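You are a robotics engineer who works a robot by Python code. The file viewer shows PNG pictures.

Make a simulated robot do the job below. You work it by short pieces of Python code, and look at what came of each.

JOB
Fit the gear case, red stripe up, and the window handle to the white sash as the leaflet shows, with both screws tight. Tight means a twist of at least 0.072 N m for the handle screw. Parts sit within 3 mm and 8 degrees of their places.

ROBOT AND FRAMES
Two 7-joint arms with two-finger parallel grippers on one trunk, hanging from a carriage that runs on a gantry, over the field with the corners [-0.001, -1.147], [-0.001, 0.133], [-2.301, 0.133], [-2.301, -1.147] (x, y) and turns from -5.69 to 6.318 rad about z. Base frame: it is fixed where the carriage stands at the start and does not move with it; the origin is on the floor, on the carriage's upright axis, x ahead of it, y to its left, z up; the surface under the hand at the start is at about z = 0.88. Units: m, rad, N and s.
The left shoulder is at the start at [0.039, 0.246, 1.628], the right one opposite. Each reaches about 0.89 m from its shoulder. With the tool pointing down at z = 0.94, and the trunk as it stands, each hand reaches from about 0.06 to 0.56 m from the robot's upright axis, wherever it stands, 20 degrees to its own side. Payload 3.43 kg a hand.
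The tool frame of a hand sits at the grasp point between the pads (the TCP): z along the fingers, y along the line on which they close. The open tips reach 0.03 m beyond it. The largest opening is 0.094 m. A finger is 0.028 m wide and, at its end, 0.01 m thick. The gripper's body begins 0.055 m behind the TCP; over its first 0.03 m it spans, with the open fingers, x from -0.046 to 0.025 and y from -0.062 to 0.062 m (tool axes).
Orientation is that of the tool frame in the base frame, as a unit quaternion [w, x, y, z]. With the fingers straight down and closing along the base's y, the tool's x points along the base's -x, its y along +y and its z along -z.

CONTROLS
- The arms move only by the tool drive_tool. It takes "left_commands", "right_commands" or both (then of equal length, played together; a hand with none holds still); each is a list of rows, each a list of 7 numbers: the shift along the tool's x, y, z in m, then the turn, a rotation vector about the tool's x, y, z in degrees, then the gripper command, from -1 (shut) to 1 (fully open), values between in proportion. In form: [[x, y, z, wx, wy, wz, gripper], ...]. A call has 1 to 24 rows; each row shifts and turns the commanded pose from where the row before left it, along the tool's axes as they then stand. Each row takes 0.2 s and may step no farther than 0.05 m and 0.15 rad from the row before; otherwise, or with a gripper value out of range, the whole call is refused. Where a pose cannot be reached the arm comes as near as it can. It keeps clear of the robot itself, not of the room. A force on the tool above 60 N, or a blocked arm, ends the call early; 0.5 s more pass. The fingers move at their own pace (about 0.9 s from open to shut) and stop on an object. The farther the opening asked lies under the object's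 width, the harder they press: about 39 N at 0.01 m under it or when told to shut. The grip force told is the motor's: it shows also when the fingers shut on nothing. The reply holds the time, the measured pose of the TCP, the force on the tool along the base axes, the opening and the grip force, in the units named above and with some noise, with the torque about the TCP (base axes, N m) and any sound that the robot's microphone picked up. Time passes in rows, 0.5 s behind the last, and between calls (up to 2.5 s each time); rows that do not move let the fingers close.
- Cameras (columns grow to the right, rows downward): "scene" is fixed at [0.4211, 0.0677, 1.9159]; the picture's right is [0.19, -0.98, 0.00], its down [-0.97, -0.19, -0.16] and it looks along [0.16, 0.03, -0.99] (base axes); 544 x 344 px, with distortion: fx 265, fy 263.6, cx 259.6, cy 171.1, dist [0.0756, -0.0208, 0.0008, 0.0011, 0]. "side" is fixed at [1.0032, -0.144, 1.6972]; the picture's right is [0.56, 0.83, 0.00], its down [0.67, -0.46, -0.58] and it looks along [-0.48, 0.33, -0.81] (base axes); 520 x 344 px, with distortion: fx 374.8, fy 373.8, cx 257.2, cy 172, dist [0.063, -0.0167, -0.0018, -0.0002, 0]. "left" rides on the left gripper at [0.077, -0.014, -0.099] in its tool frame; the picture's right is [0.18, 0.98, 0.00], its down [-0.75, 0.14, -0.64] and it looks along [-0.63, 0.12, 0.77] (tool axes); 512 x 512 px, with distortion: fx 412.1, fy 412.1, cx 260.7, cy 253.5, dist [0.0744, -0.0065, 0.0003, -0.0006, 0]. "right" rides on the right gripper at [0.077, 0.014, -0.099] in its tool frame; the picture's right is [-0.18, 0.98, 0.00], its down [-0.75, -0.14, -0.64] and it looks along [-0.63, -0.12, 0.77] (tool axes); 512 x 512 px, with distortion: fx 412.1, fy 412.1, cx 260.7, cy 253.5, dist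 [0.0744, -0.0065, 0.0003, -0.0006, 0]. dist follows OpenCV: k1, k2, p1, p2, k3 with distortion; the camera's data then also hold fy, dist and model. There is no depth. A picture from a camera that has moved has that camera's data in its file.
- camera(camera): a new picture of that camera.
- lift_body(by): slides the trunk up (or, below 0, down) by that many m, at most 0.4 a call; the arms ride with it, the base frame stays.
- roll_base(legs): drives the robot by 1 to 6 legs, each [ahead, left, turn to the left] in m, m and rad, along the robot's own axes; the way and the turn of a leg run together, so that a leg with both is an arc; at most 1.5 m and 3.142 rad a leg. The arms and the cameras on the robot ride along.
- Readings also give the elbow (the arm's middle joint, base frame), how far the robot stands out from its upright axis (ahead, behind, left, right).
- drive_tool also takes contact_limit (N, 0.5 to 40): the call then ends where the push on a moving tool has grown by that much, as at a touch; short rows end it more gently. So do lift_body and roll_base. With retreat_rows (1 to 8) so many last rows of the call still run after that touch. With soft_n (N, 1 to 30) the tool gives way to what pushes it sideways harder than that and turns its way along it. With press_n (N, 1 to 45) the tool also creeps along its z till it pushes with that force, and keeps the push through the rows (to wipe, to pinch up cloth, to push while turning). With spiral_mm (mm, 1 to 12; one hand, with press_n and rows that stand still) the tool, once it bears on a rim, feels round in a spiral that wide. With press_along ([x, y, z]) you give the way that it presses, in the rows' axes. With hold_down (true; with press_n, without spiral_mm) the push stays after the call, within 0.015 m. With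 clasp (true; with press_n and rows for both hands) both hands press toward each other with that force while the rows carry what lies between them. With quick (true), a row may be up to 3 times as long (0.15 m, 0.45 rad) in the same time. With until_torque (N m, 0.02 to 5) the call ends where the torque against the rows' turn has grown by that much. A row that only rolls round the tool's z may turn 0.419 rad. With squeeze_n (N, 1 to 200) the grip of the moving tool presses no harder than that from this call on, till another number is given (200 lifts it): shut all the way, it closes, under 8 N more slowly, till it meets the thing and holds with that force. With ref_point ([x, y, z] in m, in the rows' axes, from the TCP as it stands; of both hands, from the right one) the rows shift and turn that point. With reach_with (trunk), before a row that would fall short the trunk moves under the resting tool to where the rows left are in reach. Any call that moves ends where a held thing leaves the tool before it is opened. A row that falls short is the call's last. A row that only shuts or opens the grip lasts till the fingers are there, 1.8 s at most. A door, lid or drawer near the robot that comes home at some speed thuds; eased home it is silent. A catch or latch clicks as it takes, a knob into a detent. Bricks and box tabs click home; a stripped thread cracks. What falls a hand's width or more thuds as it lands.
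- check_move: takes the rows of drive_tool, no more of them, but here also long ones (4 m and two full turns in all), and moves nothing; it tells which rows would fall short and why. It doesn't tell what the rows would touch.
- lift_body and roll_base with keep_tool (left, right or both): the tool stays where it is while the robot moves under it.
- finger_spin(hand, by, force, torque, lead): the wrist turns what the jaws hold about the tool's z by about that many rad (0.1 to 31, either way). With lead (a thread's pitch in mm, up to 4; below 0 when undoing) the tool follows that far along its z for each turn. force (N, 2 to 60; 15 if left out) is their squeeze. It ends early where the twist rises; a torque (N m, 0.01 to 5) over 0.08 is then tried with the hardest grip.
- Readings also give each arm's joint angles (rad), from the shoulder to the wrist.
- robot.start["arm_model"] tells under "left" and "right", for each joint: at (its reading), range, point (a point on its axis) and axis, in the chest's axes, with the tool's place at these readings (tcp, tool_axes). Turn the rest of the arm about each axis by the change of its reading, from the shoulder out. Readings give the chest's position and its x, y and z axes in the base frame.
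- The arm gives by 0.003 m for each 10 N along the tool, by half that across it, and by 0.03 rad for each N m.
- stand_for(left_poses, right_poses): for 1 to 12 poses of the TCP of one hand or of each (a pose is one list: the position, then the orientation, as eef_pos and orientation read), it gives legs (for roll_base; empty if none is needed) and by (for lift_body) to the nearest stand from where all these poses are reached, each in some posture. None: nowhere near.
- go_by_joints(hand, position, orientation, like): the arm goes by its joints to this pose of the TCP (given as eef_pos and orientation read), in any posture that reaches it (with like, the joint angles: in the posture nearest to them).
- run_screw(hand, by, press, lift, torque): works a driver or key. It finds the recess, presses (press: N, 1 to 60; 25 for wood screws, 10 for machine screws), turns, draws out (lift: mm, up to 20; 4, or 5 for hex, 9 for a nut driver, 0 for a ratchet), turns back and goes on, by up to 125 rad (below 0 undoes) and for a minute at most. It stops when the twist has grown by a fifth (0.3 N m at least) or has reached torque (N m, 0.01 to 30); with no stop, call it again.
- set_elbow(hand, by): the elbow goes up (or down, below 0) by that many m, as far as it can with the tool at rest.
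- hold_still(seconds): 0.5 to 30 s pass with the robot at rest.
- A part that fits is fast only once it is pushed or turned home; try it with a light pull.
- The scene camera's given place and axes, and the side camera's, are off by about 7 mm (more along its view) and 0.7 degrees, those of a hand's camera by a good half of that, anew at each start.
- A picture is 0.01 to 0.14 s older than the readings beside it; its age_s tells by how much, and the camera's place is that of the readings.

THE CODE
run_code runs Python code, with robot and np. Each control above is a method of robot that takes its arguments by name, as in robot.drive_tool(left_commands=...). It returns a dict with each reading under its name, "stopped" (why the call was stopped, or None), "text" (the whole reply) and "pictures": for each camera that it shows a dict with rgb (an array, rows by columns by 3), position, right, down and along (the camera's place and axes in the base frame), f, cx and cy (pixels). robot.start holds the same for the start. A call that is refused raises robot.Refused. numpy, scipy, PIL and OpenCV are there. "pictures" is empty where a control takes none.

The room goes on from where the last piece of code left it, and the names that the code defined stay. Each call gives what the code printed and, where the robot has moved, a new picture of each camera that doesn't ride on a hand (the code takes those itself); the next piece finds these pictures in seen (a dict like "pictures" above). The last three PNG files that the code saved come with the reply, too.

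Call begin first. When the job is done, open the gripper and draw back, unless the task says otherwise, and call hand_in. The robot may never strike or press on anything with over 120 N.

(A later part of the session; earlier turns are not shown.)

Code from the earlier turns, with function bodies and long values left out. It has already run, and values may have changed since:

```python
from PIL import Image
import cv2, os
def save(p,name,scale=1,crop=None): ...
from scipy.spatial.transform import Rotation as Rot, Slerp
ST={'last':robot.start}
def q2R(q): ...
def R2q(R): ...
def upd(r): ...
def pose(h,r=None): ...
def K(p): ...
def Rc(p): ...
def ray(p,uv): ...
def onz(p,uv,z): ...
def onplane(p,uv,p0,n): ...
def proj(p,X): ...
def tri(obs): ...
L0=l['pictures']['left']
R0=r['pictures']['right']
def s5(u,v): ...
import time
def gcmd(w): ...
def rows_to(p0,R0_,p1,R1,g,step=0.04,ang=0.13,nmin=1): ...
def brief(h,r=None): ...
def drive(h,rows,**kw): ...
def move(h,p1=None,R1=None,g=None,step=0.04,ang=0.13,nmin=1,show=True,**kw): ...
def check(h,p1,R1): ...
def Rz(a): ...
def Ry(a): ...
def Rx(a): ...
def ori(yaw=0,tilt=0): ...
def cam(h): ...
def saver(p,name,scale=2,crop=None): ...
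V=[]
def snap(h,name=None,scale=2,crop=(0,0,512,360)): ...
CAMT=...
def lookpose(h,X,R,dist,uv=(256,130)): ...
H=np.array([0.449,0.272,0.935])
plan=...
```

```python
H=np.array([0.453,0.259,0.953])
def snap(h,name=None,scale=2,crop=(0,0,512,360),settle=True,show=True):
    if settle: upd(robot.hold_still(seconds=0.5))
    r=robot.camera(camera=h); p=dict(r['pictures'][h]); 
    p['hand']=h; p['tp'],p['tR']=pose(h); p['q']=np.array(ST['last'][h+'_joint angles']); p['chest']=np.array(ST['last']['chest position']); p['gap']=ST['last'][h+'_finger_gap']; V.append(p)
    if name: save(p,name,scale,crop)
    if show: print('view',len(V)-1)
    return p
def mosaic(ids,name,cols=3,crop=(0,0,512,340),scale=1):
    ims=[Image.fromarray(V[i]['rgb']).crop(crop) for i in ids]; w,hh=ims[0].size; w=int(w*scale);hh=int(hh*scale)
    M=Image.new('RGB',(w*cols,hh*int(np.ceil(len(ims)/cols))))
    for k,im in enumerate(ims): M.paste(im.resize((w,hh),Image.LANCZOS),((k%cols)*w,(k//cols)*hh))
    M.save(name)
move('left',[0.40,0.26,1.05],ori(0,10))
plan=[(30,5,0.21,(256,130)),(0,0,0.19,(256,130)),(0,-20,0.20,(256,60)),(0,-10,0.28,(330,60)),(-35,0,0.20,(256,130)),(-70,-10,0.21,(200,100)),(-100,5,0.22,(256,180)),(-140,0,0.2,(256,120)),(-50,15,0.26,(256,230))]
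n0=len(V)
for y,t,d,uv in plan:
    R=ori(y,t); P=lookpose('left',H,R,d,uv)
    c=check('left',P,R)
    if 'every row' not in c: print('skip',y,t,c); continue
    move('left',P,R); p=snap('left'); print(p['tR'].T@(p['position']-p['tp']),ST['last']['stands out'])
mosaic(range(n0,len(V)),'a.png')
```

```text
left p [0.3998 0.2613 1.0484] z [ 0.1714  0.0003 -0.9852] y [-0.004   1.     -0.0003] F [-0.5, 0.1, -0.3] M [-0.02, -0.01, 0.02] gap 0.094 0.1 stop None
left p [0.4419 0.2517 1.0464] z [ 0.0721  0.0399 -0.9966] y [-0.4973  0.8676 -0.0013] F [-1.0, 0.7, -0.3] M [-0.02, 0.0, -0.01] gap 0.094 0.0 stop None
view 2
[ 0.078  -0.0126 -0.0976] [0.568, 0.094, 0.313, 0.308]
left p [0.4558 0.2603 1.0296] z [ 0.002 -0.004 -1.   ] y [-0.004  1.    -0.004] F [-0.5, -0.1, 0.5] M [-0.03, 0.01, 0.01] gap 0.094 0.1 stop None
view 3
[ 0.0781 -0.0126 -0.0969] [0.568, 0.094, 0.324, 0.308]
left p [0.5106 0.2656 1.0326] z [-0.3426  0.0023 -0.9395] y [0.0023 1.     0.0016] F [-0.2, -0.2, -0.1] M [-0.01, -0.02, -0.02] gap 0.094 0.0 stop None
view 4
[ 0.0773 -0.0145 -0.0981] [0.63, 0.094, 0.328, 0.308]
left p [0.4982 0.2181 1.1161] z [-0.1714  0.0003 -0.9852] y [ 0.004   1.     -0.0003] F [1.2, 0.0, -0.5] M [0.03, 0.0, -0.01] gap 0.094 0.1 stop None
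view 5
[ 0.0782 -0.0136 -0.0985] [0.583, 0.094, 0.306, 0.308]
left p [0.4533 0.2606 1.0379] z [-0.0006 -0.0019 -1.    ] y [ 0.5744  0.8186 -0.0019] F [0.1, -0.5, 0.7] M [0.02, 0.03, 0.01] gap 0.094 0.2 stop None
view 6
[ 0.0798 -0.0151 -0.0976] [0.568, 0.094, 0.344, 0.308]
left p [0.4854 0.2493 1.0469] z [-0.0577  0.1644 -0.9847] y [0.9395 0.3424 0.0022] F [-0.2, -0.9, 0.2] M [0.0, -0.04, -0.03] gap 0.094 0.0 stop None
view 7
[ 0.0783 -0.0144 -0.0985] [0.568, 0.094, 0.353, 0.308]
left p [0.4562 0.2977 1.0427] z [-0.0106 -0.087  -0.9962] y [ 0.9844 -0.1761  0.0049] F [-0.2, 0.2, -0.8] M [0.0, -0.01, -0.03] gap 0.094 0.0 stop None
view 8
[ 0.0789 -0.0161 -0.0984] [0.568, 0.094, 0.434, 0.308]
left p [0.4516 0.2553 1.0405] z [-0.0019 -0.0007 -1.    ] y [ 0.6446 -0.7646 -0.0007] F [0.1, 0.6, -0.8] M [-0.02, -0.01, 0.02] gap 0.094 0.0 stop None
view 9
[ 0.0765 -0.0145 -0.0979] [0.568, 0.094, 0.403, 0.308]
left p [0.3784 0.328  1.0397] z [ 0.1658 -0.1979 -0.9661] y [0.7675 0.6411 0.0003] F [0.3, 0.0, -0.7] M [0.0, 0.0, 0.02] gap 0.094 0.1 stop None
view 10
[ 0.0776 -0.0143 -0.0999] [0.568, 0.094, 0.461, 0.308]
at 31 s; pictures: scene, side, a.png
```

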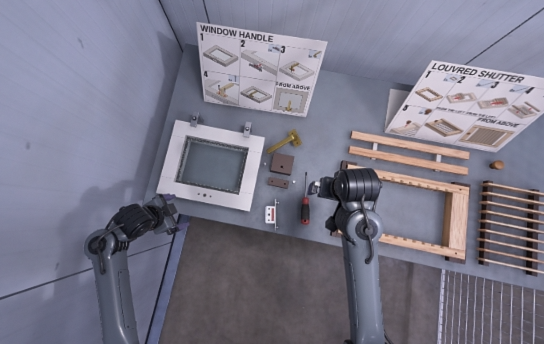

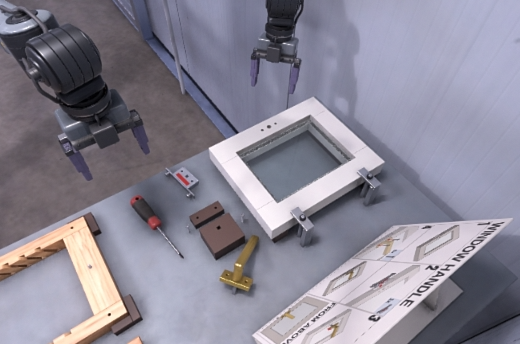

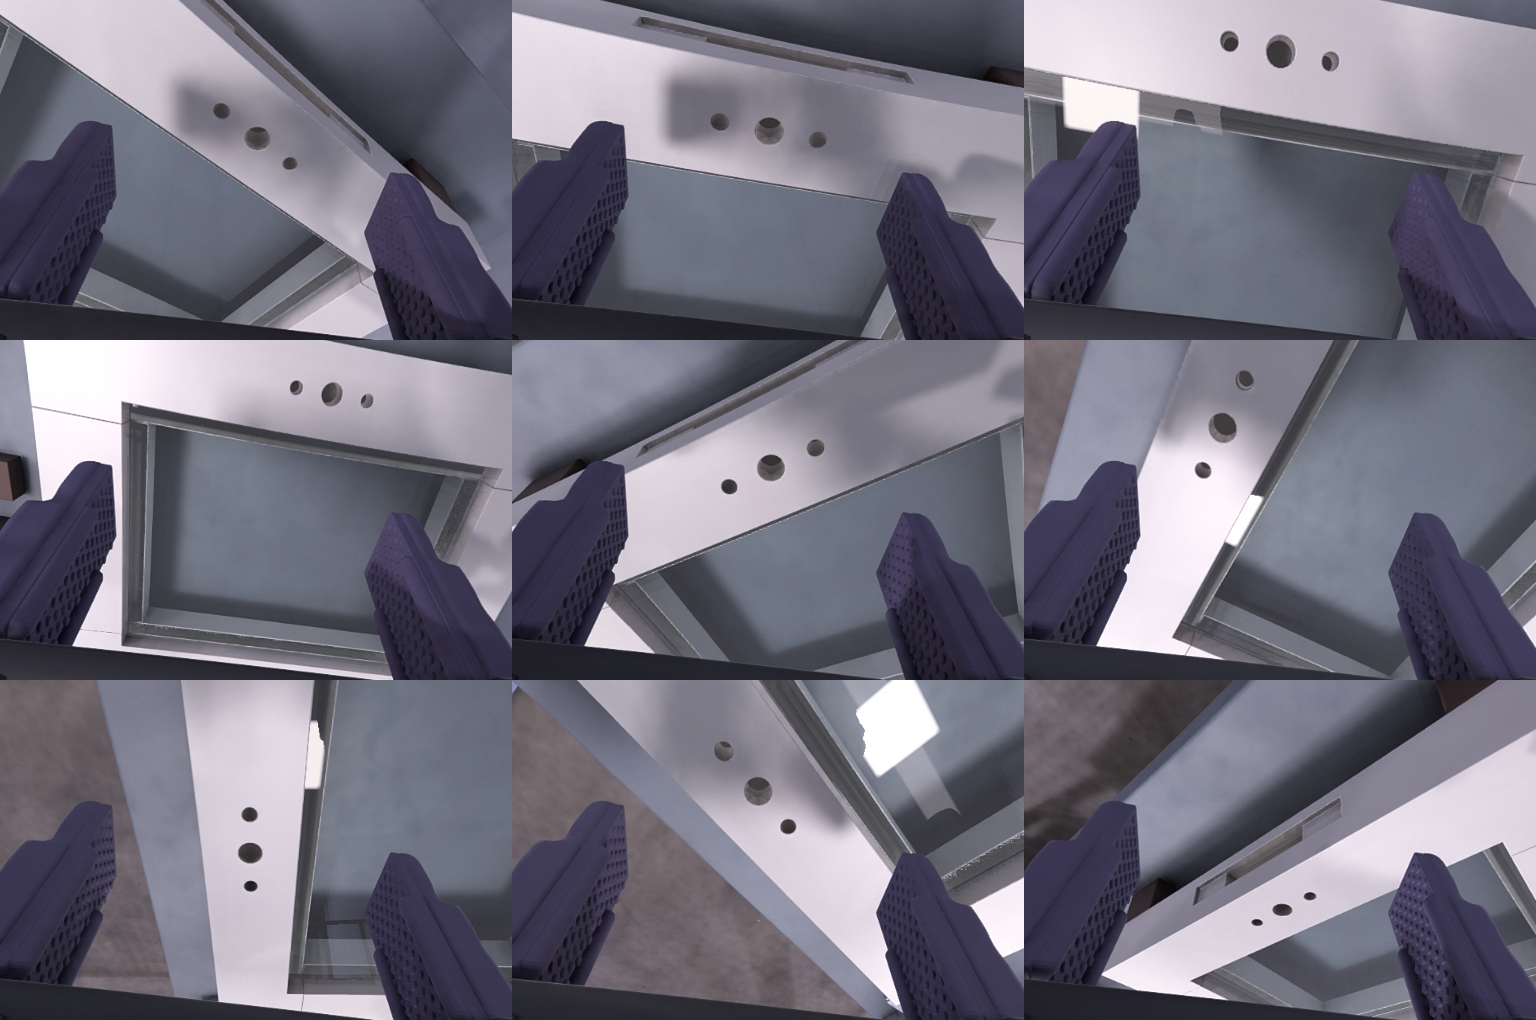

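```python
from scipy.optimize import least_squares, minimize
from scipy.ndimage import map_coordinates, gaussian_filter
def gray(p): return np.asarray(p['rgb']).astype(float).mean(2)
def fitcircle(p,uv0,z,rad,sign=1,n=(0,0,1)):
    # dark circle on a level plane; returns pixel of centre, radius
    G=np.log(gaussian_filter(gray(p),0.6)+5); c=onz(p,uv0,z); th=np.linspace(0,2*np.pi,48,endpoint=False)
    u=np.c_[np.cos(th),np.sin(th),0*th]
    dist=np.linalg.norm(c-p['position']); e=dist/412*0.9
    def sc(x):
        cc=c+np.array([x[0],x[1],0])*1e-3; rr=x[2]*1e-3
        a=proj(p,cc+u*(rr+e)); b=proj(p,cc+u*(rr-e))
        d=sign*(map_coordinates(G,[a[:,1],a[:,0]],order=1)-map_coordinates(G,[b[:,1],b[:,0]],order=1))
        return -np.mean(np.sign(d)*np.abs(d)**0.7)
    best=min(([dx,dy,rad*1e3] for dx in np.arange(-2,2.1,.5) for dy in np.arange(-2,2.1,.5)),key=sc)
    r=minimize(sc,best,method='Nelder-Mead',options=dict(initial_simplex=np.array([best]*4)+np.vstack([np.zeros(3),0.3*np.eye(3)]),xatol=0.005,fatol=1e-6))
    cc=c+np.array([r.x[0],r.x[1],0])*1e-3
    return proj(p,cc),r.x[2]*1e-3
g={0:[(202,223),(240,229),(276,234)],1:[(196,239),(239,245),(281,251)],2:[(221,110),(257,138),(290,163)],3:[(207,122),(257,131),(305,140)],4:[(205,41),(256,51),(306,61)],
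5:[(296,47),(331,54),(367,61)],6:[(217,146),(259,127),(303,108)],7:[(179,130),(198,87),(220,40)],8:[(251,206),(250,173),(249,134)],9:[(276,146),(246,111),(212,71)],10:[(233,242),(258,229),(286,216)]}
OBS=[]
for i,uvs in g.items():
    out=[]
    for k,uv in enumerate(uvs):
        c,rr=fitcircle(V[i],uv,0.953,0.006 if k==1 else 0.0036); OBS.append((i,'h%d'%k,c)); out.append((c.round(2),round(rr*1e3,2)))
    print(i,out)
def corr(p,x,mode):
    q=dict(p)
    if mode=='cam':
        R=Rc(p); q['position']=np.array(p['position'])+R@x[:3]; R=R@Rot.from_rotvec(x[3:6]).as_matrix()
    else:
        t,Rt=CAMT[p['hand']]; Rt=Rot.from_matrix(Rt).as_matrix()
        R=p['tR']@Rt; q['position']=p['tp']+p['tR']@t+R@x[:3]; R=R@Rot.from_rotvec(x[3:6]).as_matrix()
    q['right'],q['down'],q['along']=R.T; return q
def ba(OBS,mode,hands=('left',)):
    names=sorted({o[1] for o in OBS}); X0=[tri([(V[i],uv) for i,n,uv in OBS if n==nm])[0] for nm in names]
    nh=6*len(hands)
    def f(x):
        C={i:corr(V[i],x[6*hands.index(V[i]['hand']):][:6],mode) for i in {o[0] for o in OBS}}
        return np.concatenate([proj(C[i],x[nh+3*names.index(n):][:3])-uv for i,n,uv in OBS]+[x[6*k:6*k+3]/0.004*0.5 for k in range(len(hands))]+[x[6*k+3:6*k+6]/0.007*0.5 for k in range(len(hands))])
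    r=least_squares(f,np.r_[np.zeros(nh),np.ravel(X0)],x_scale=1e-3)
    res=r.fun[:2*len(OBS)].reshape(-1,2)
    print(mode,'rms',np.sqrt((res**2).mean()),'x',r.x[:nh]*1e3)
    P={n:r.x[nh+3*k:][:3] for k,n in enumerate(names)}
    return r.x[:nh],P,res
for mode in('cam','tool'):
    x,P,res=ba(OBS,mode); print(P); print(res[1::3].T)
```

```text
0 [(array([202.14, 223.36]), np.float64(3.34)), (array([239.81, 228.7 ]), np.float64(5.85)), (array([276.43, 233.78]), np.float64(3.33))]
1 [(array([195.58, 239.47]), np.float64(3.33)), (array([238.97, 245.42]), np.float64(5.86)), (array([280.84, 251.15]), np.float64(3.26))]
2 [(array([221.18, 110.62]), np.float64(3.65)), (array([256.97, 138.24]), np.float64(6.04)), (array([289.4 , 163.14]), np.float64(3.53))]
3 [(array([207.34, 121.61]), np.float64(3.76)), (array([256.67, 131.05]), np.float64(6.14)), (array([305.28, 139.51]), np.float64(3.72))]
4 [(array([204.87,  40.82]), np.float64(3.69)), (array([256.39,  51.  ]), np.float64(6.16)), (array([306.13,  60.95]), np.float64(3.69))]
5 [(array([295.98,  47.33]), np.float64(3.59)), (array([331.59,  54.06]), np.float64(6.1)), (array([366.77,  60.61]), np.float64(3.61))]
6 [(array([216.8 , 146.25]), np.float64(3.56)), (array([258.54, 127.9 ]), np.float64(6.13)), (array([303.08, 107.53]), np.float64(3.7))]
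7 [(array([178.55, 129.8 ]), np.float64(3.64)), (array([198.29,  87.9 ]), np.float64(6.24)), (array([219.86,  40.56]), np.float64(3.84))]
8 [(array([250.19, 205.66]), np.float64(3.41)), (array([249.68, 172.65]), np.float64(6.03)), (array([249.2 , 134.22]), np.float64(3.59))]
9 [(array([275.69, 146.13]), np.float64(3.55)), (array([245.64, 111.21]), np.float64(6.21)), (array([211.26,  70.9 ]), np.float64(3.88))]
10 [(array([232.62, 242.  ]), np.float64(3.13)), (array([257.9 , 229.58]), np.float64(5.85)), (array([285.52, 215.86]), np.float64(3.32))]
cam rms 0.9222303618825338 x [ 2.6138  6.0195 -3.5791  5.287   5.5308  2.9166]
{'h0': array([0.4531, 0.2418, 0.9596]), 'h1': array([0.453 , 0.2634, 0.9597]), 'h2': array([0.4528, 0.2852, 0.9598])}
[[-1.0858  2.2078 -0.0633 -0.2272 -0.8208  0.8341  0.1748 -0.016  -0.417  -0.1268 -0.6274]
 [-0.5362  0.338  -0.0846 -0.4243 -0.5272  0.8933  1.5247 -0.3061  1.5271 -0.9149 -1.4232]]
tool rms 1.0431438502548556 x [ 1.5694  4.8762 -3.9224 -1.1849  8.9483  6.5537]
{'h0': array([0.4539, 0.2415, 0.9614]), 'h1': array([0.4539, 0.2631, 0.9616]), 'h2': array([0.4538, 0.2848, 0.9617])}
[[ 0.2656 -0.5288  0.1185  2.3817 -2.2345  0.3961 -1.1786  1.2931 -1.6103  0.9881 -0.1294]
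 [ 0.8532 -1.4293  0.7795  0.499   0.5814 -0.7971 -0.6411 -0.815   0.269  -0.0379  0.9898]]
at 31 s; pictures: none, as the robot has not moved
```

```python
def fk(h,q,chest):
    m=robot.start['arm_model'][h]; R=np.eye(3); t=np.zeros(3)
    for a0,pt,ax,qq in zip(m['at'],m['point'],m['axis'],q):
        ax=np.array(ax)/np.linalg.norm(ax); Rj=Rot.from_rotvec(ax*(qq-a0)).as_matrix(); pt=np.array(pt)
        t=t+R@(pt-Rj@pt); R=R@Rj
    return chest+R@np.array(m['tcp'])+t, R@Rot.from_matrix(np.array(m['tool_axes']).T).as_matrix()
CAMT={'left':(np.array([0.077,-0.014,-0.099]),None),'right':(np.array([0.077,0.014,-0.099]),None)}
Rm=Rot.from_matrix([p['tR'].T@Rc(p) for p in V]).mean().as_matrix(); print(Rm)
CAMT['left']=(CAMT['left'][0],Rm); Mx=np.diag([1,-1,1.]); CAMT['right']=(CAMT['right'][0],Mx@Rm@np.diag([-1,1,1.]))
for p in V[2:]:
    f,fR=fk('left',p['q'],p['chest']); t,Rt=CAMT['left']; cR=Rc(p)@Rt.T; cp=p['position']-cR@t
    print('cam-tool',(cp-p['tp'])*1e3,Rot.from_matrix(cR@p['tR'].T).as_rotvec()*1e3,' fk-tool',(f-p['tp'])*1e3,Rot.from_matrix(fR@p['tR'].T).as_rotvec()*1e3)
def toolpose(p,w):
    t,Rt=CAMT[p['hand']]; cR=Rot.from_matrix(Rc(p)@Rt.T).as_matrix(); cp=p['position']-cR@t
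    R=Rot.from_rotvec(w*Rot.from_matrix(cR@p['tR'].T).as_rotvec()).as_matrix()@p['tR']
    return p['tp']+w*(cp-p['tp']),R
def corr(p,x,mode):
    q=dict(p); t,Rt=CAMT[p['hand']]
    tp,tR=toolpose(p,mode) if mode!='fk' else fk(p['hand'],p['q'],p['chest'])
    R=tR@Rt; q['position']=tp+tR@t+R@x[:3]; R=R@Rot.from_rotvec(x[3:6]).as_matrix()
    q['right'],q['down'],q['along']=R.T; return q
O2=[o for o in OBS if o[0]>=2]
for mode in (0,0.25,0.5,0.75,1,'fk'):
    x,P,res=ba(O2,mode); print(P['h1'])
```

```text
[[ 0.1836 -0.7533 -0.6315]
 [ 0.983   0.1409  0.1178]
 [ 0.0002 -0.6424  0.7664]]
cam-tool [-1.1108  0.5377 -1.4211] [-1.1721 -2.1338 -1.7953]  fk-tool [ 0.4425  0.3991 -0.3677] [-0.9507 -1.4595 -1.8846]
cam-tool [-0.9805  1.4127 -1.9801] [-0.7125 -1.3335  1.5169]  fk-tool [ 1.0864  0.7811 -1.6841] [-1.1954 -1.8846  0.5424]
cam-tool [-0.4954 -0.3271 -0.6424] [ 1.2717 -0.9813  0.4923]  fk-tool [ 2.0334 -0.8542 -0.2787] [-0.7531 -2.9483  0.8186]
cam-tool [-1.364   0.3254 -0.3138] [-1.5074  0.6797  1.0498]  fk-tool [-0.659   1.1174 -0.5038] [0.4656 1.1609 0.4594]
cam-tool [-2.6834  0.5332 -1.2099] [-2.5982 -1.6898  1.1899]  fk-tool [ 0.3948  0.0309 -0.0864] [-1.4802 -3.1941 -0.2969]
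cam-tool [-0.6699  1.216  -0.2673] [ 0.8842 -1.4254 -0.587 ]  fk-tool [1.3469 0.6722 0.683 ] [ 0.6143 -1.2165 -0.266 ]
cam-tool [-1.6084  2.0587 -0.6612] [-0.7727 -0.6205  0.6695]  fk-tool [-0.2387  0.2617 -0.2543] [-2.0232  0.8819  1.483 ]
cam-tool [-0.6248  0.1226 -1.1275] [-0.37   -1.8334 -1.2783]  fk-tool [ 0.8998  0.2677 -0.1641] [ 0.3854 -0.8574 -0.9369]
cam-tool [-0.8113  0.5965  0.5715] [ 2.3015  0.0167 -0.5025]  fk-tool [ 0.7936  0.0238 -0.4374] [0.6249 1.9206 0.9389]
0 rms 1.0538041111650809 x [ 2.1309  5.4647 -4.5568  1.9141  6.7438  6.4378]
[0.4538 0.2631 0.9615]
0.25 rms 0.794311785397694 x [ 1.9897  5.4955 -4.0145  3.0081  7.0979  7.4106]
[0.4536 0.2632 0.9609]
0.5 rms 0.6105024949302319 x [ 1.8701  5.583  -3.6023  4.0902  7.3466  8.3921]
[0.4533 0.2633 0.9604]
0.75 rms 0.5795555016578678 x [ 1.771   5.7269 -3.3181  5.1628  7.4938  9.3835]
[0.4531 0.2634 0.9599]
1 rms 0.721026243735007 x [ 1.6914  5.9273 -3.16    6.2278  7.5436 10.3858]
[0.4529 0.2635 0.9594]
fk rms 0.605886098241552 x [  3.8001  -0.5156  -0.0654 -13.2356   0.171    0.481 ]
[0.4547 0.2632 0.9577]
at 31 s; pictures: none, as the robot has not moved
```

```python
move('left',[0.45,0.26,1.10],ori(0,0))
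snap('left')
x,P,res=ba(O2,0.6)
XC={'left':x}
def C(p): 
    if isinstance(p,int): p=V[p]
    return corr(p,XC[p['hand']],0.6)
for nm,i,uv in [('innerNR',5,(122,62)),('innerNL',5,(502,129)),('innerFR',5,(123,305)),('outerR',5,(24,0)),('front',5,(400,18))]: print(nm,onz(C(i),uv,0.960))
for uv0,uv1 in [((282,276),(244,276)),((706,344),(744,359)),((385,300),(368,305)),((608,338),(632,349)),((383,337),(366,360)),((608,371),(633,401))]:
    print(tri([(C(0),np.array(uv0)/2-.25),(C(1),np.array(uv1)/2-.25)]))
for uv in [(282,276),(706,344),(271,319),(709,386),(385,300),(608,338),(480,392),(480,280)]: print(uv,onplane(C(0),np.array(uv)/2-.25,[0.428,0,0],[1,0,0]))
save(V[-1],'a.png',2,(0,0,512,360))
```

```text
left p [0.4501 0.2605 1.1007] z [ 0.002  0.    -1.   ] y [-0.004  1.    -0.   ] F [0.2, -0.1, 1.2] M [-0.02, -0.01, -0.04] gap 0.094 0.0 stop None
view 11
0.6 rms 0.5757026442095784 x [ 1.8281  5.6338 -3.4734  4.5203  7.4174  8.7874]
innerNR [0.4789 0.1425 0.96  ]
innerNL [0.4783 0.3844 0.96  ]
innerFR [0.6573 0.1444 0.96  ]
outerR [0.4588 0.0927 0.96  ]
front [0.4296 0.2969 0.96  ]
(array([0.427 , 0.2025, 0.9274]), [0.0004906274831498713, 0.0004906274831499141])
(array([0.4292, 0.3251, 0.9251]), [0.0008260577624024151, 0.0008260577624024521])
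(array([0.4291, 0.2306, 0.9278]), [0.0005033781051721923, 0.0005033781051722307])
(array([0.4324, 0.2964, 0.9252]), [0.0004251710917536515, 0.0004251710917536398])
(array([0.4272, 0.2323, 0.9445]), [0.0002900568369011301, 0.0002900568369011165])
(array([0.4272, 0.2949, 0.9443]), [3.8564552091981e-05, 3.856455209201289e-05])
(282, 276) [0.428  0.2027 0.9264]
(706, 344) [0.428  0.3254 0.9261]
(271, 319) [0.428  0.2032 0.9436]
(709, 386) [0.428  0.3246 0.9433]
(385, 300) [0.428  0.2312 0.9291]
(608, 338) [0.428  0.2955 0.93  ]
(480, 392) [0.428  0.2599 0.9584]
(480, 280) [0.428  0.2571 0.914 ]
at 34 s; pictures: scene, side, a.png
```

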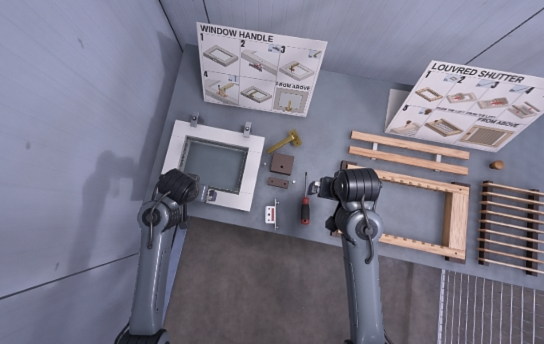

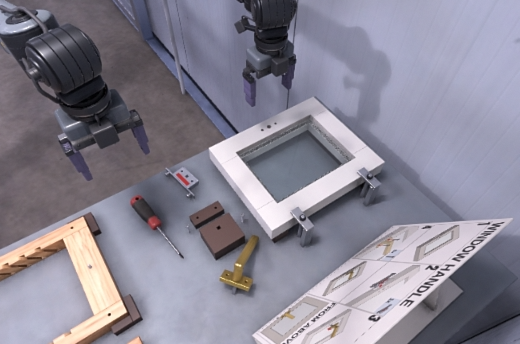

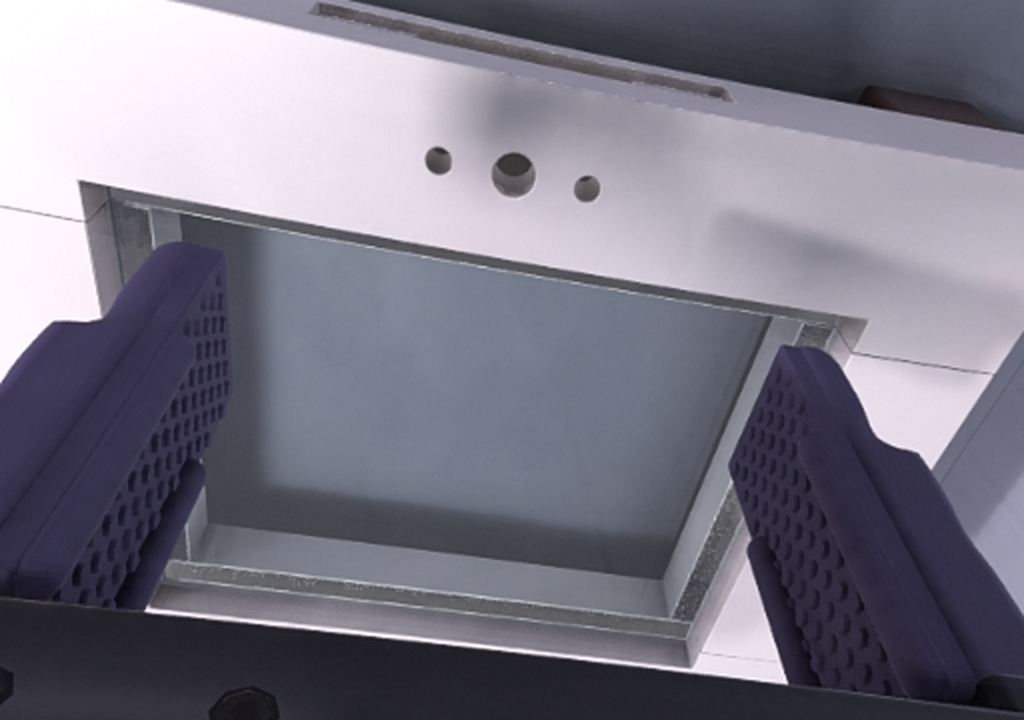

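```python
def handmask(p):
    rgb=np.asarray(p['rgb']).astype(int); m=(rgb[...,2]-rgb[...,1]>18)&(rgb[...,0]-rgb[...,1]>2)&(rgb[...,1]<120)
    m=cv2.morphologyEx(m.astype(np.uint8),cv2.MORPH_OPEN,np.ones((3,3)))
    m=cv2.morphologyEx(m,cv2.MORPH_CLOSE,np.ones((15,15)))
    vv,uu=np.mgrid[:512,:512]
    m|=(vv>(296+uu*0.105 if p['hand']=='left' else 362-uu*0.125)).astype(np.uint8)
    return cv2.dilate(m,np.ones((11,11)))>0
def edgepts(q,A,B,n=30,w=3,mask=None,minc=6,G=None):
    G=gaussian_filter(gray(q),0.6) if G is None else G; out=[]
    ts=np.linspace(0.03,0.97,n); X=A+np.outer(ts,B-A)
    ok=((X-q['position'])@q['along']>0.03)
    Xc=(X-q['position'])@Rc(q); ok&=(np.abs(Xc[:,0]/Xc[:,2])<0.8)&(np.abs(Xc[:,1]/Xc[:,2])<0.8)
    if not ok.any(): return out
    U=proj(q,X); U2=proj(q,X+(B-A)*1e-3)
    for k in np.where(ok)[0]:
        u=U[k]
        if not(6<u[0]<505 and 6<u[1]<505) or (mask is not None and mask[int(u[1]),int(u[0])]): continue
        tg=U2[k]-u; tg/=np.linalg.norm(tg); nr=np.array([-tg[1],tg[0]]); s=np.arange(-w-.5,w+.51,.25)
        pr=np.mean([map_coordinates(G,[u[1]+s*nr[1]+j*tg[1],u[0]+s*nr[0]+j*tg[0]],order=1) for j in(-2,-1,0,1,2)],0)
        d=np.abs(pr[4:]-pr[:-4]); sc=s[2:-2]; j=d.argmax()
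        if d[j]<minc or j<2 or j>len(d)-3: continue
        lo,hi=max(0,j-4),j+5; ww=np.clip(d[lo:hi]-0.5*d[j],0,None); off=(ww*sc[lo:hi]).sum()/ww.sum()
        out.append((ts[k],u+nr*off,nr))
    return out
SP=dict(x=0.4532,y=0.2633,z=0.960,yaw=0,a=0.025,b=0.025,wi=0.12,wo=0.17,fi=0.205,h=0.044,hs=0.0215)
def sashm(s):
    o=np.array([s['x'],s['y'],s['z']]); R=Rot.from_euler('z',s['yaw']).as_matrix(); T=lambda *v:o+R@np.array(v)
    a,b,wi,wo,fi,h=[s[k] for k in('a','b','wi','wo','fi','h')]
    E={'front':(T(-a,-wo,0),T(-a,wo,0)),'innear':(T(b,-wi,0),T(b,wi,0)),'infar':(T(fi,-wi,0),T(fi,wi,0)),'inR':(T(b,-wi,0),T(fi,-wi,0)),'inL':(T(b,wi,0),T(fi,wi,0)),
       'outR':(T(-a,-wo,0),T(fi+.05,-wo,0)),'outL':(T(-a,wo,0),T(fi+.05,wo,0)),'bot':(T(-a,-wo,-h),T(-a,wo,-h))}
    return E,{'h0':T(0,-s['hs'],0),'h1':T(0,0,0),'h2':T(0,s['hs'],0)}
def shift(q,d):
    q=dict(q); R=Rc(q); c=q['position']+R[:,2]*0.12
    dR=Rot.from_rotvec(d[3:]).as_matrix(); q['position']=c+dR@(q['position']-c)+d[:3]; q['right'],q['down'],q['along']=(dR@R).T; return q
for k,uv in enumerate([(219,80),(256.5,87),(293,94)]): OBS.append((11,'h%d'%k,fitcircle(V[11],uv,0.96,0.006 if k==1 else 0.0036)[0]))
DV={}
def sashba(ids,hands,w=3,mode=0.6,sp=0.0005,sr=0.001):
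    global SP
    keys=list(SP); E,_=sashm(SP); EO={}
    for i in ids:
        q=shift(C(i),DV.get(i,np.zeros(6))); m=handmask(V[i]); G=gaussian_filter(gray(q),0.6)
        for n,(A,B) in E.items():
            if n=='bot' and q['position'][0]>0.39: continue
            e=edgepts(q,A,B,24,w,m,G=G)
            if len(e)>=3: EO[i,n]=(np.array([a[0] for a in e]),np.array([a[1] for a in e]),np.array([a[2] for a in e]))
    nh=6*len(hands); nk=len(keys)
    def f(x):
        s=dict(zip(keys,x[nh:nh+nk])); E,Hs=sashm(s); r=[]
        Q={i:shift(corr(V[i],x[6*hands.index(V[i]['hand']):][:6],mode),x[nh+nk+6*k:][:6]) for k,i in enumerate(ids)}
        for (i,n),(t,u,nr) in EO.items():
            A,B=E[n]; r.append(((proj(Q[i],A+np.outer(t,B-A))-u)*nr).sum(1)/0.5)
        for i,n,uv in OBS:
            if i in Q: r.append((proj(Q[i],Hs[n])-uv)/0.25)
        r=np.concatenate(r); r=np.sign(r)*np.sqrt(2*np.log1p(r*r/2))
        d=x[nh+nk:].reshape(-1,6)/np.array([sp]*3+[sr]*3)
        return np.r_[r,d.ravel(),(x[:nh].reshape(-1,6)/np.array([.004]*3+[.007]*3)).ravel()]
    x0=np.r_[np.concatenate([XC[h] for h in hands]),[SP[k] for k in keys],np.concatenate([DV.get(i,np.zeros(6)) for i in ids])]
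    r=least_squares(f,x0,x_scale=1e-3,max_nfev=15)
    for k,h in enumerate(hands): XC[h]=r.x[6*k:6*k+6]
    SP=dict(zip(keys,r.x[nh:nh+nk]))
    for k,i in enumerate(ids): DV[i]=r.x[nh+nk+6*k:][:6]
    sd=np.sqrt(np.diag(np.linalg.inv(r.jac.T@r.jac)))
    print('cost',r.cost,len(r.fun),'XC',r.x[:nh]*1e3,'sd',sd[:nh+4]*1e3); print({k:round(float(v),4) for k,v in SP.items()})
t0=time.time()
sashba(list(range(12)),('left',),w=5); sashba(list(range(12)),('left',),w=3); print(time.time()-t0)
for i in DV: print(i,DV[i]*1e3)
```

```text
cost 71.6615661571109 710 XC [ 2.6232  2.2669 -2.3226 -7.2427  5.0911  4.6773] sd [0.3722 0.8346 1.4347 0.77   1.8291 1.7481 0.2121 0.2108 0.9461 2.4259]
{'x': 0.4534, 'y': 0.2633, 'z': 0.9591, 'yaw': 0.0037, 'a': 0.0249, 'b': 0.025, 'wi': 0.1206, 'wo': 0.1702, 'fi': 0.3084, 'h': 0.0436, 'hs': 0.0216}
cost 57.90551818192717 664 XC [ 2.6785  2.1441 -2.1491 -7.3294  4.8189  4.7349] sd [0.3892 0.8589 1.4628 0.853  1.9212 1.8235 0.2132 0.2111 0.9609 2.5189]
{'x': 0.4534, 'y': 0.2633, 'z': 0.959, 'yaw': 0.0036, 'a': 0.0249, 'b': 0.025, 'wi': 0.1205, 'wo': 0.1701, 'fi': 0.3074, 'h': 0.0436, 'hs': 0.0216}
25.378556728363037
0 [-0.1088 -0.2441 -0.1443 -0.2528  0.4495  0.1153]
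1 [ 0.4242  0.6228 -0.5446  0.9877  0.5639 -0.4177]
2 [-0.1787 -0.2623  0.7531  0.4368 -0.3247 -0.0064]
3 [ 0.2913  0.183   0.1105 -0.077  -0.5901 -0.2087]
4 [ 0.3743 -0.623  -0.6553 -0.2096 -0.2663  0.2007]
5 [-0.5499  0.4688  0.0248  0.6664  0.1724  0.0477]
6 [ 0.3421 -0.3871  0.2901  0.0582 -0.4889 -0.0617]
7 [ 0.1048  0.0454  0.4692 -0.1038  0.0354  0.5119]
8 [-0.4279 -0.2236  0.4466  0.0082  0.343  -0.0095]
9 [ 0.2024  0.0968  0.3116 -0.0824  0.0541 -0.2527]
10 [-0.2198  0.1185 -0.6537  0.2835  0.7892  0.0346]
11 [-0.2523  0.2056 -0.4077 -0.333  -0.0676  0.2114]
at 34 s; pictures: none, as the robot has not moved
```

```python
SP['fi']=0.205
def toolcam(p):
    # camera in the tool frame
    h=p['hand']; t,Rt=CAMT[h]; x=XC[h]; q=dict(p); q['position']=t+Rt@x[:3]; q['right'],q['down'],q['along']=(Rt@Rot.from_rotvec(x[3:]).as_matrix()).T; return q
q=toolcam(V[11]); print(q['position'])
for uv,y in [((222,251),-.047),((232,392),-.047),((783,347),.047),((730,465),.047)]: print(onplane(q,np.array(uv)/2-.25,[0,y,0],[0,1,0])*1e3)
XC['right']=np.zeros(6)
move('right',[0.47,-0.05,1.10],ori(0,-10))
snap('right','b.png')
move('right',[0.44,0.02,1.0],ori(0,-10))
snap('right','c.png')
save(V[11],'a.png',4,(40,100,440,300))
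```

```text
[ 0.0772 -0.0113 -0.102 ]
[ 14.7709 -47.      25.3158]
[-12.3765 -47.      26.3773]
[14.9    47.     25.0351]
[-11.1982  47.      25.1625]
right p [ 0.471  -0.0505  1.1009] z [-0.1753 -0.002  -0.9845] y [-0.0002  1.     -0.002 ] F [0.6, -1.5, -0.1] M [-0.01, 0.01, 0.01] gap 0.0942 0.0 stop None
view 12
right p [ 0.4692 -0.044   1.0954] z [-0.1753  0.     -0.9845] y [0. 1. 0.] F [-0.9, 0.5, -0.3] M [0.04, 0.0, 0.04] gap 0.0942 0.0 stop None
view 13
at 36 s; pictures: scene, side, b.png, c.png, a.png
```

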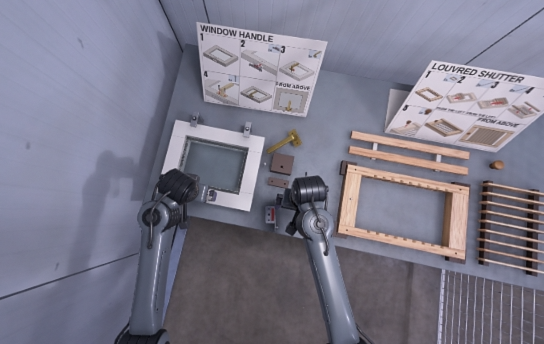

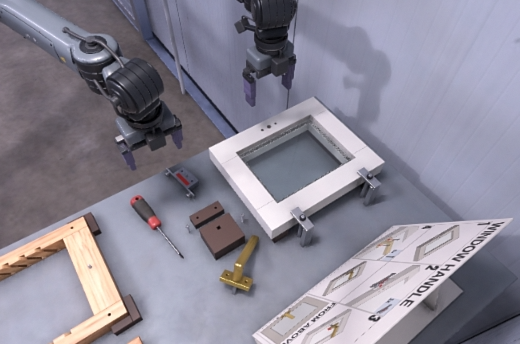

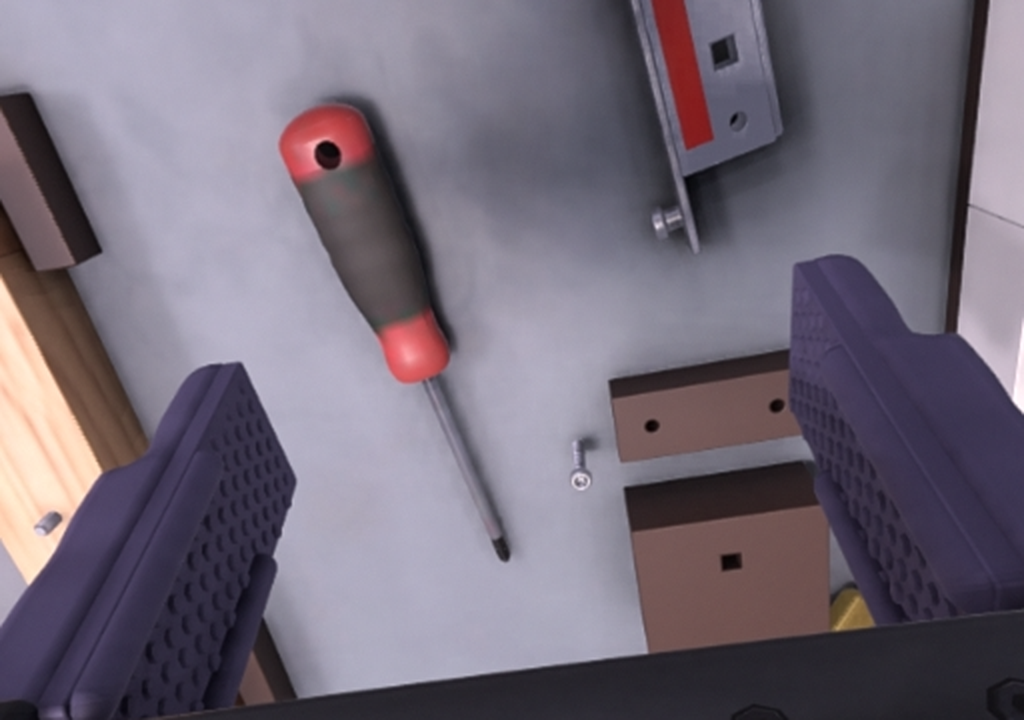

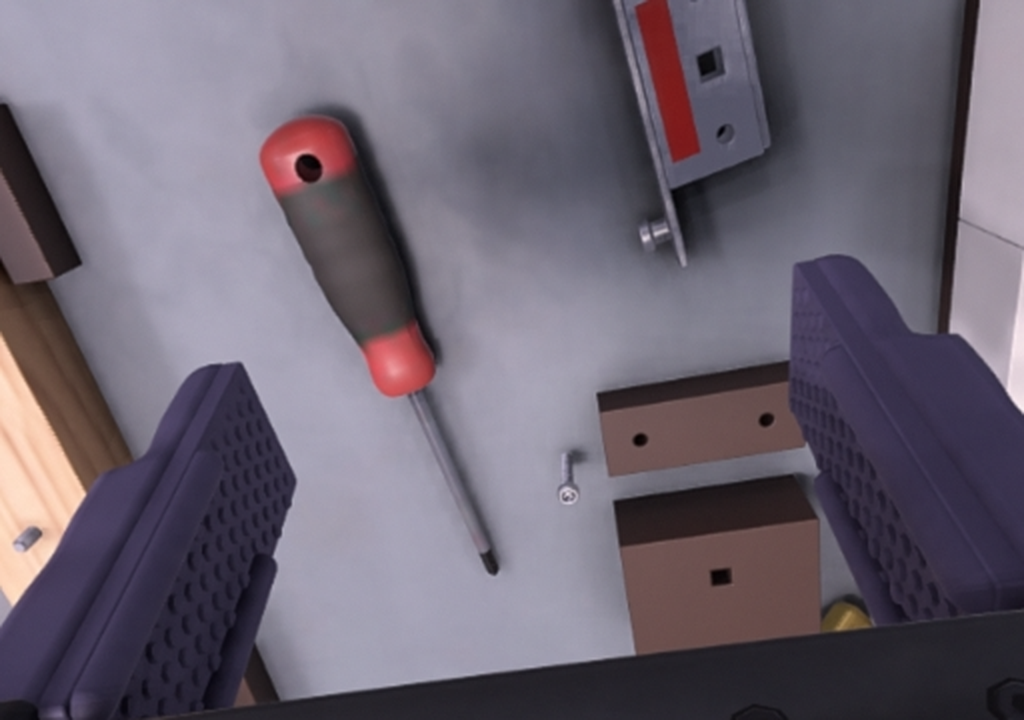

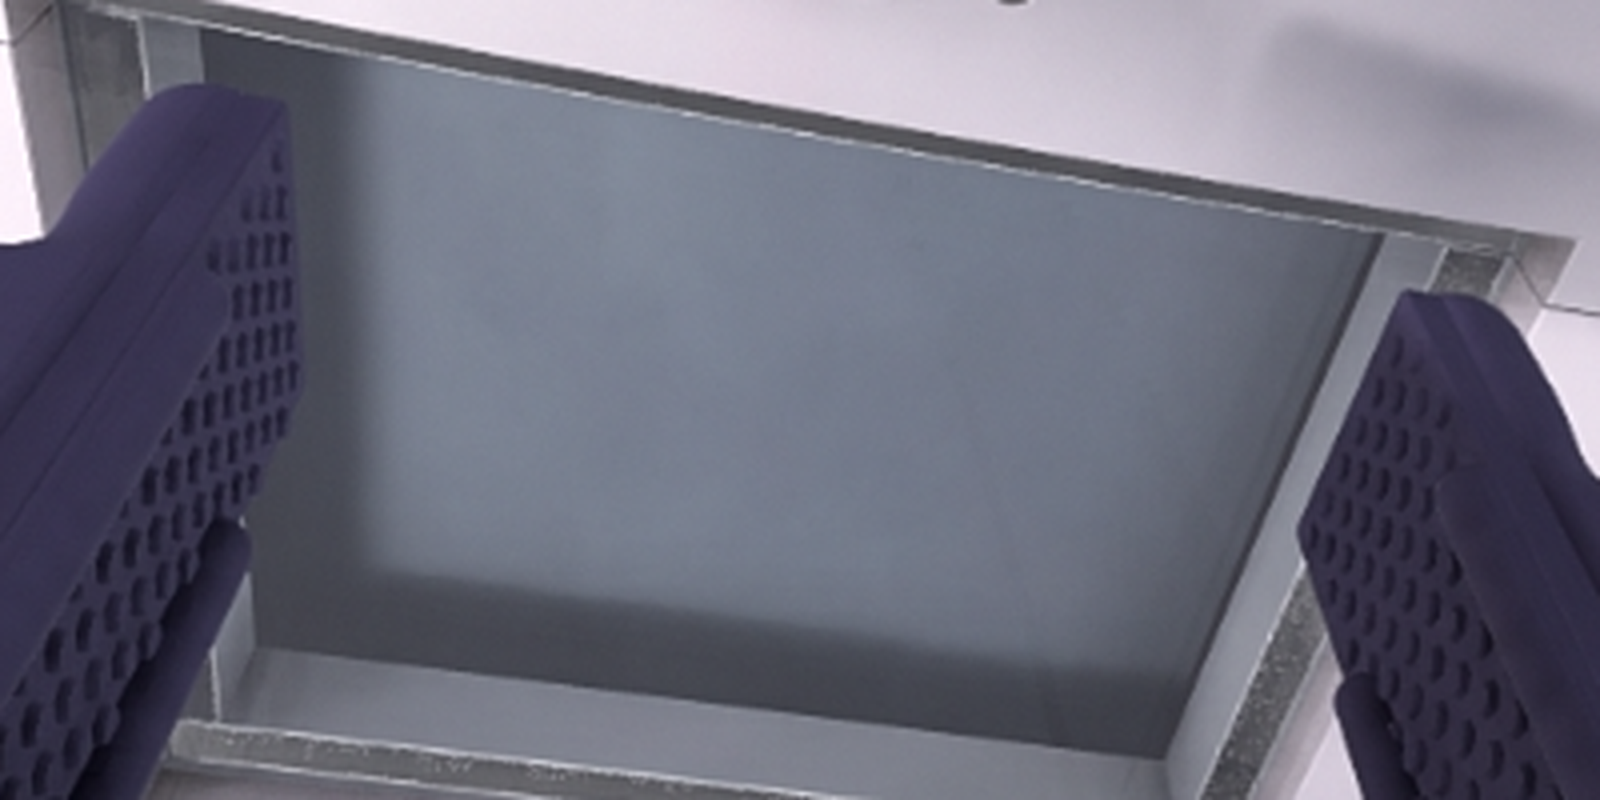

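```python
print(check('right',[0.44,0.02,1.0],ori(0,-10)))
r=upd(robot.lift_body(by=-0.18,keep_tool='both')); print(r['text'])
```

```text
right hand would fall short: row 1, 2 (row 1: the arm would meet the robot's body; short by 0.059 m and 0.0 rad; another posture of the arm reaches the last pose; with reach_with the robot looks for a place from which the rows are in reach)
time_s: 37.5
left_eef_pos: [0.4506, 0.2601, 1.1009]
left_orientation: [0.002, -0.001, 1.0, 0.0]
left_wrist_force: [0.7, 0.1, 1.0]
left_moment: [0.01, 0.01, -0.04]
left_finger_gap: 0.094
left_finger_force: 0.0
left_joint angles: [0.089, -0.084, 0.208, 1.682, -0.513, -1.775, 0.304]
left_elbow: [0.0985, 0.2246, 1.253]
left hand out of reach, approached as far as the arm can: row 1
right_eef_pos: [0.4689, -0.0442, 1.0956]
right_orientation: [-0.088, 0.0, 0.996, 0.0]
right_wrist_force: [0.1, 0.4, -0.3]
right_moment: [0.03, -0.01, -0.03]
right_finger_gap: 0.0942
right_finger_force: 0.1
right_joint angles: [0.297, -0.173, -0.347, 1.325, 0.042, -1.826, 0.349]
right_elbow: [0.1636, -0.1776, 1.2808]
trunk travel left (down, up): [-0.74, 0.04]
robot x, y, heading: [-0.0007, -0.0015, -0.002]
stands out: [0.558, 0.094, 0.332, 0.313]
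chest position: [-0.0014, -0.0011, 1.5881]
chest axes: [[1.0, 0.0, 0.0001], [0.0, 1.0, 0.0001], [-0.0001, -0.0001, 1.0]]
at 38 s; pictures: scene, side
```

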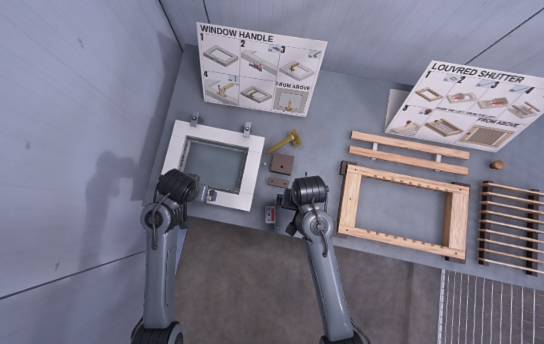

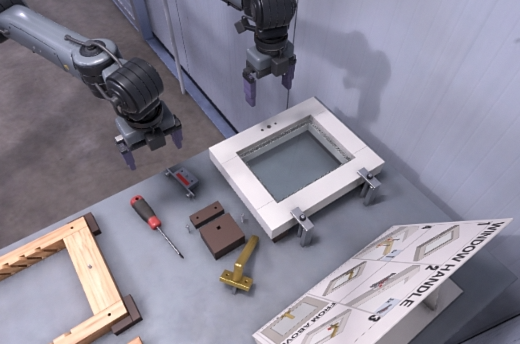

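```python
move('right',[0.45,-0.22,1.12],ori(0,0))
r=upd(robot.roll_base(legs=[[0,-0.10,0],[0,0,-0.35]])); print(r['text'])
snap('left','a.png')
```

```text
right p [ 0.4507 -0.2215  1.1188] z [ 0.004  0.006 -1.   ] y [-0.     1.     0.006] F [-0.5, -0.1, 0.5] M [0.01, -0.01, -0.01] gap 0.0942 0.0 stop None
time_s: 41.4
left_eef_pos: [0.5123, -0.011, 1.1011]
left_orientation: [0.001, 0.175, 0.985, 0.001]
left_wrist_force: [-0.2, -0.7, 0.2]
left_moment: [0.0, -0.04, -0.01]
left_finger_gap: 0.094
left_finger_force: 0.1
left_joint angles: [0.089, -0.084, 0.208, 1.682, -0.513, -1.777, 0.305]
left_elbow: [0.1702, 0.0734, 1.2535]
right_eef_pos: [0.3476, -0.4632, 1.117]
right_orientation: [0.001, 0.175, 0.985, 0.002]
right_wrist_force: [-0.1, 0.1, -0.4]
right_moment: [0.01, 0.03, -0.01]
right_finger_gap: 0.0942
right_finger_force: 0.1
right_joint angles: [0.073, -0.066, 0.042, 1.74, -0.278, -1.817, 0.23]
right_elbow: [0.0105, -0.3445, 1.2516]
trunk travel left (down, up): [-0.741, 0.04]
robot x, y, heading: [-0.0014, -0.101, -0.349]
stands out: [0.5, 0.094, 0.332, 0.307]
chest position: [-0.0013, -0.1007, 1.5874]
chest axes: [[0.9389, -0.3443, 0.0], [0.3443, 0.9389, 0.0001], [0.0, -0.0001, 1.0]]
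view 14
at 42 s; pictures: scene, side, a.png
```

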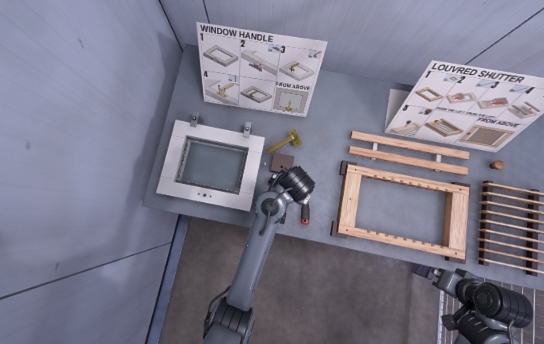

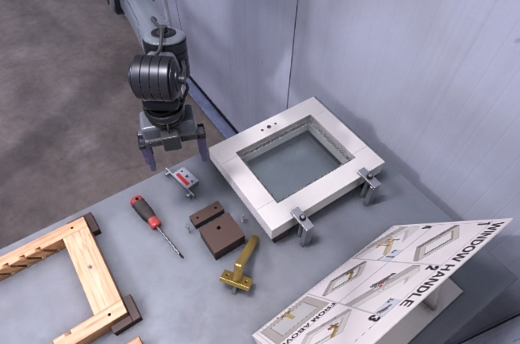

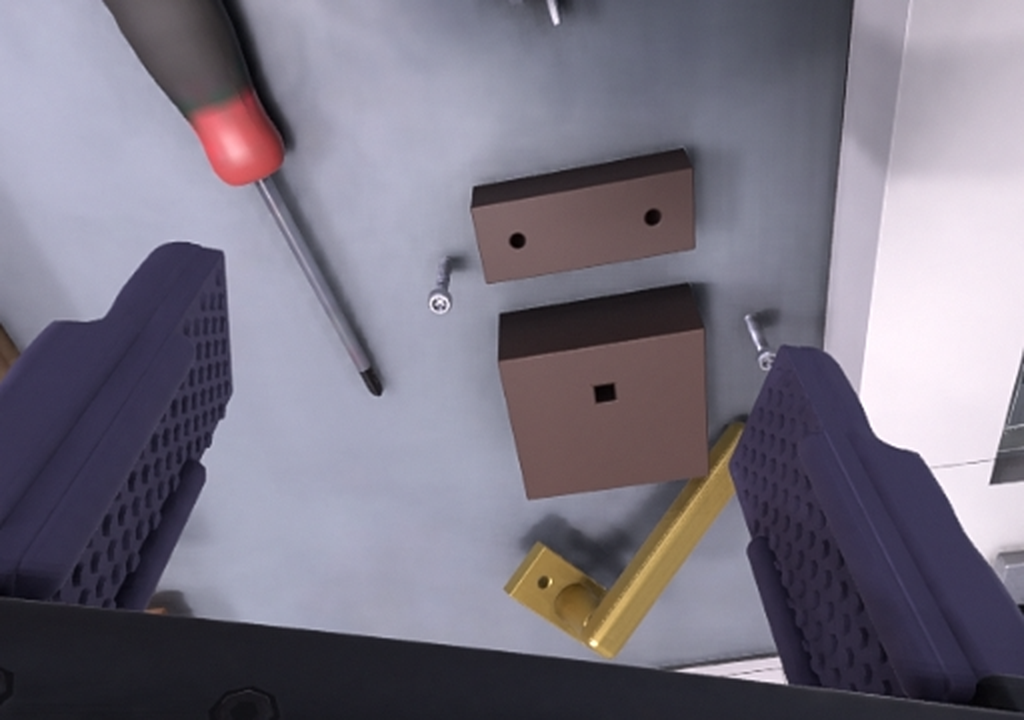

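```python
Gc=np.array([0.43,0.02,0.895])
n0=len(V)
for k,(y,t,d,uv) in enumerate([(0,-10,0.21,(256,130)),(60,0,0.2,(256,110)),(-80,-15,0.23,(256,90))]):
    R=ori(y,t); P=lookpose('left',Gc,R,d,uv)
    c=check('left',P,R); print(P)
    if 'every row' not in c: print('skip',y,t,c); continue
    move('left',P,R); p=snap('left','abc'[k]+'.png',3,(56,0,456,280))
```

```text
[0.4413 0.021  0.9883]
left p [0.441  0.0203 0.986 ] z [-0.1714  0.0042 -0.9852] y [0.0023 1.     0.0038] F [-0.1, 0.6, 0.7] M [-0.01, 0.0, 0.04] gap 0.094 0.0 stop None
view 15
[0.4307 0.0275 0.983 ]
left p [0.4325 0.0265 0.985 ] z [ 0.002  -0.0035 -1.    ] y [-0.8683  0.4961 -0.0035] F [-0.8, 0.1, -0.4] M [0.0, -0.04, -0.01] gap 0.094 0.1 stop None
view 16
[ 0.4394 -0.0151  1.0088]
left p [ 0.44   -0.0137  1.0073] z [-0.0451  0.2522 -0.9666] y [0.9841 0.1775 0.0004] F [0.9, -0.3, -0.5] M [-0.03, 0.01, -0.02] gap 0.094 0.0 stop None
view 17
at 51 s; pictures: scene, side, a.png, b.png, c.png
```

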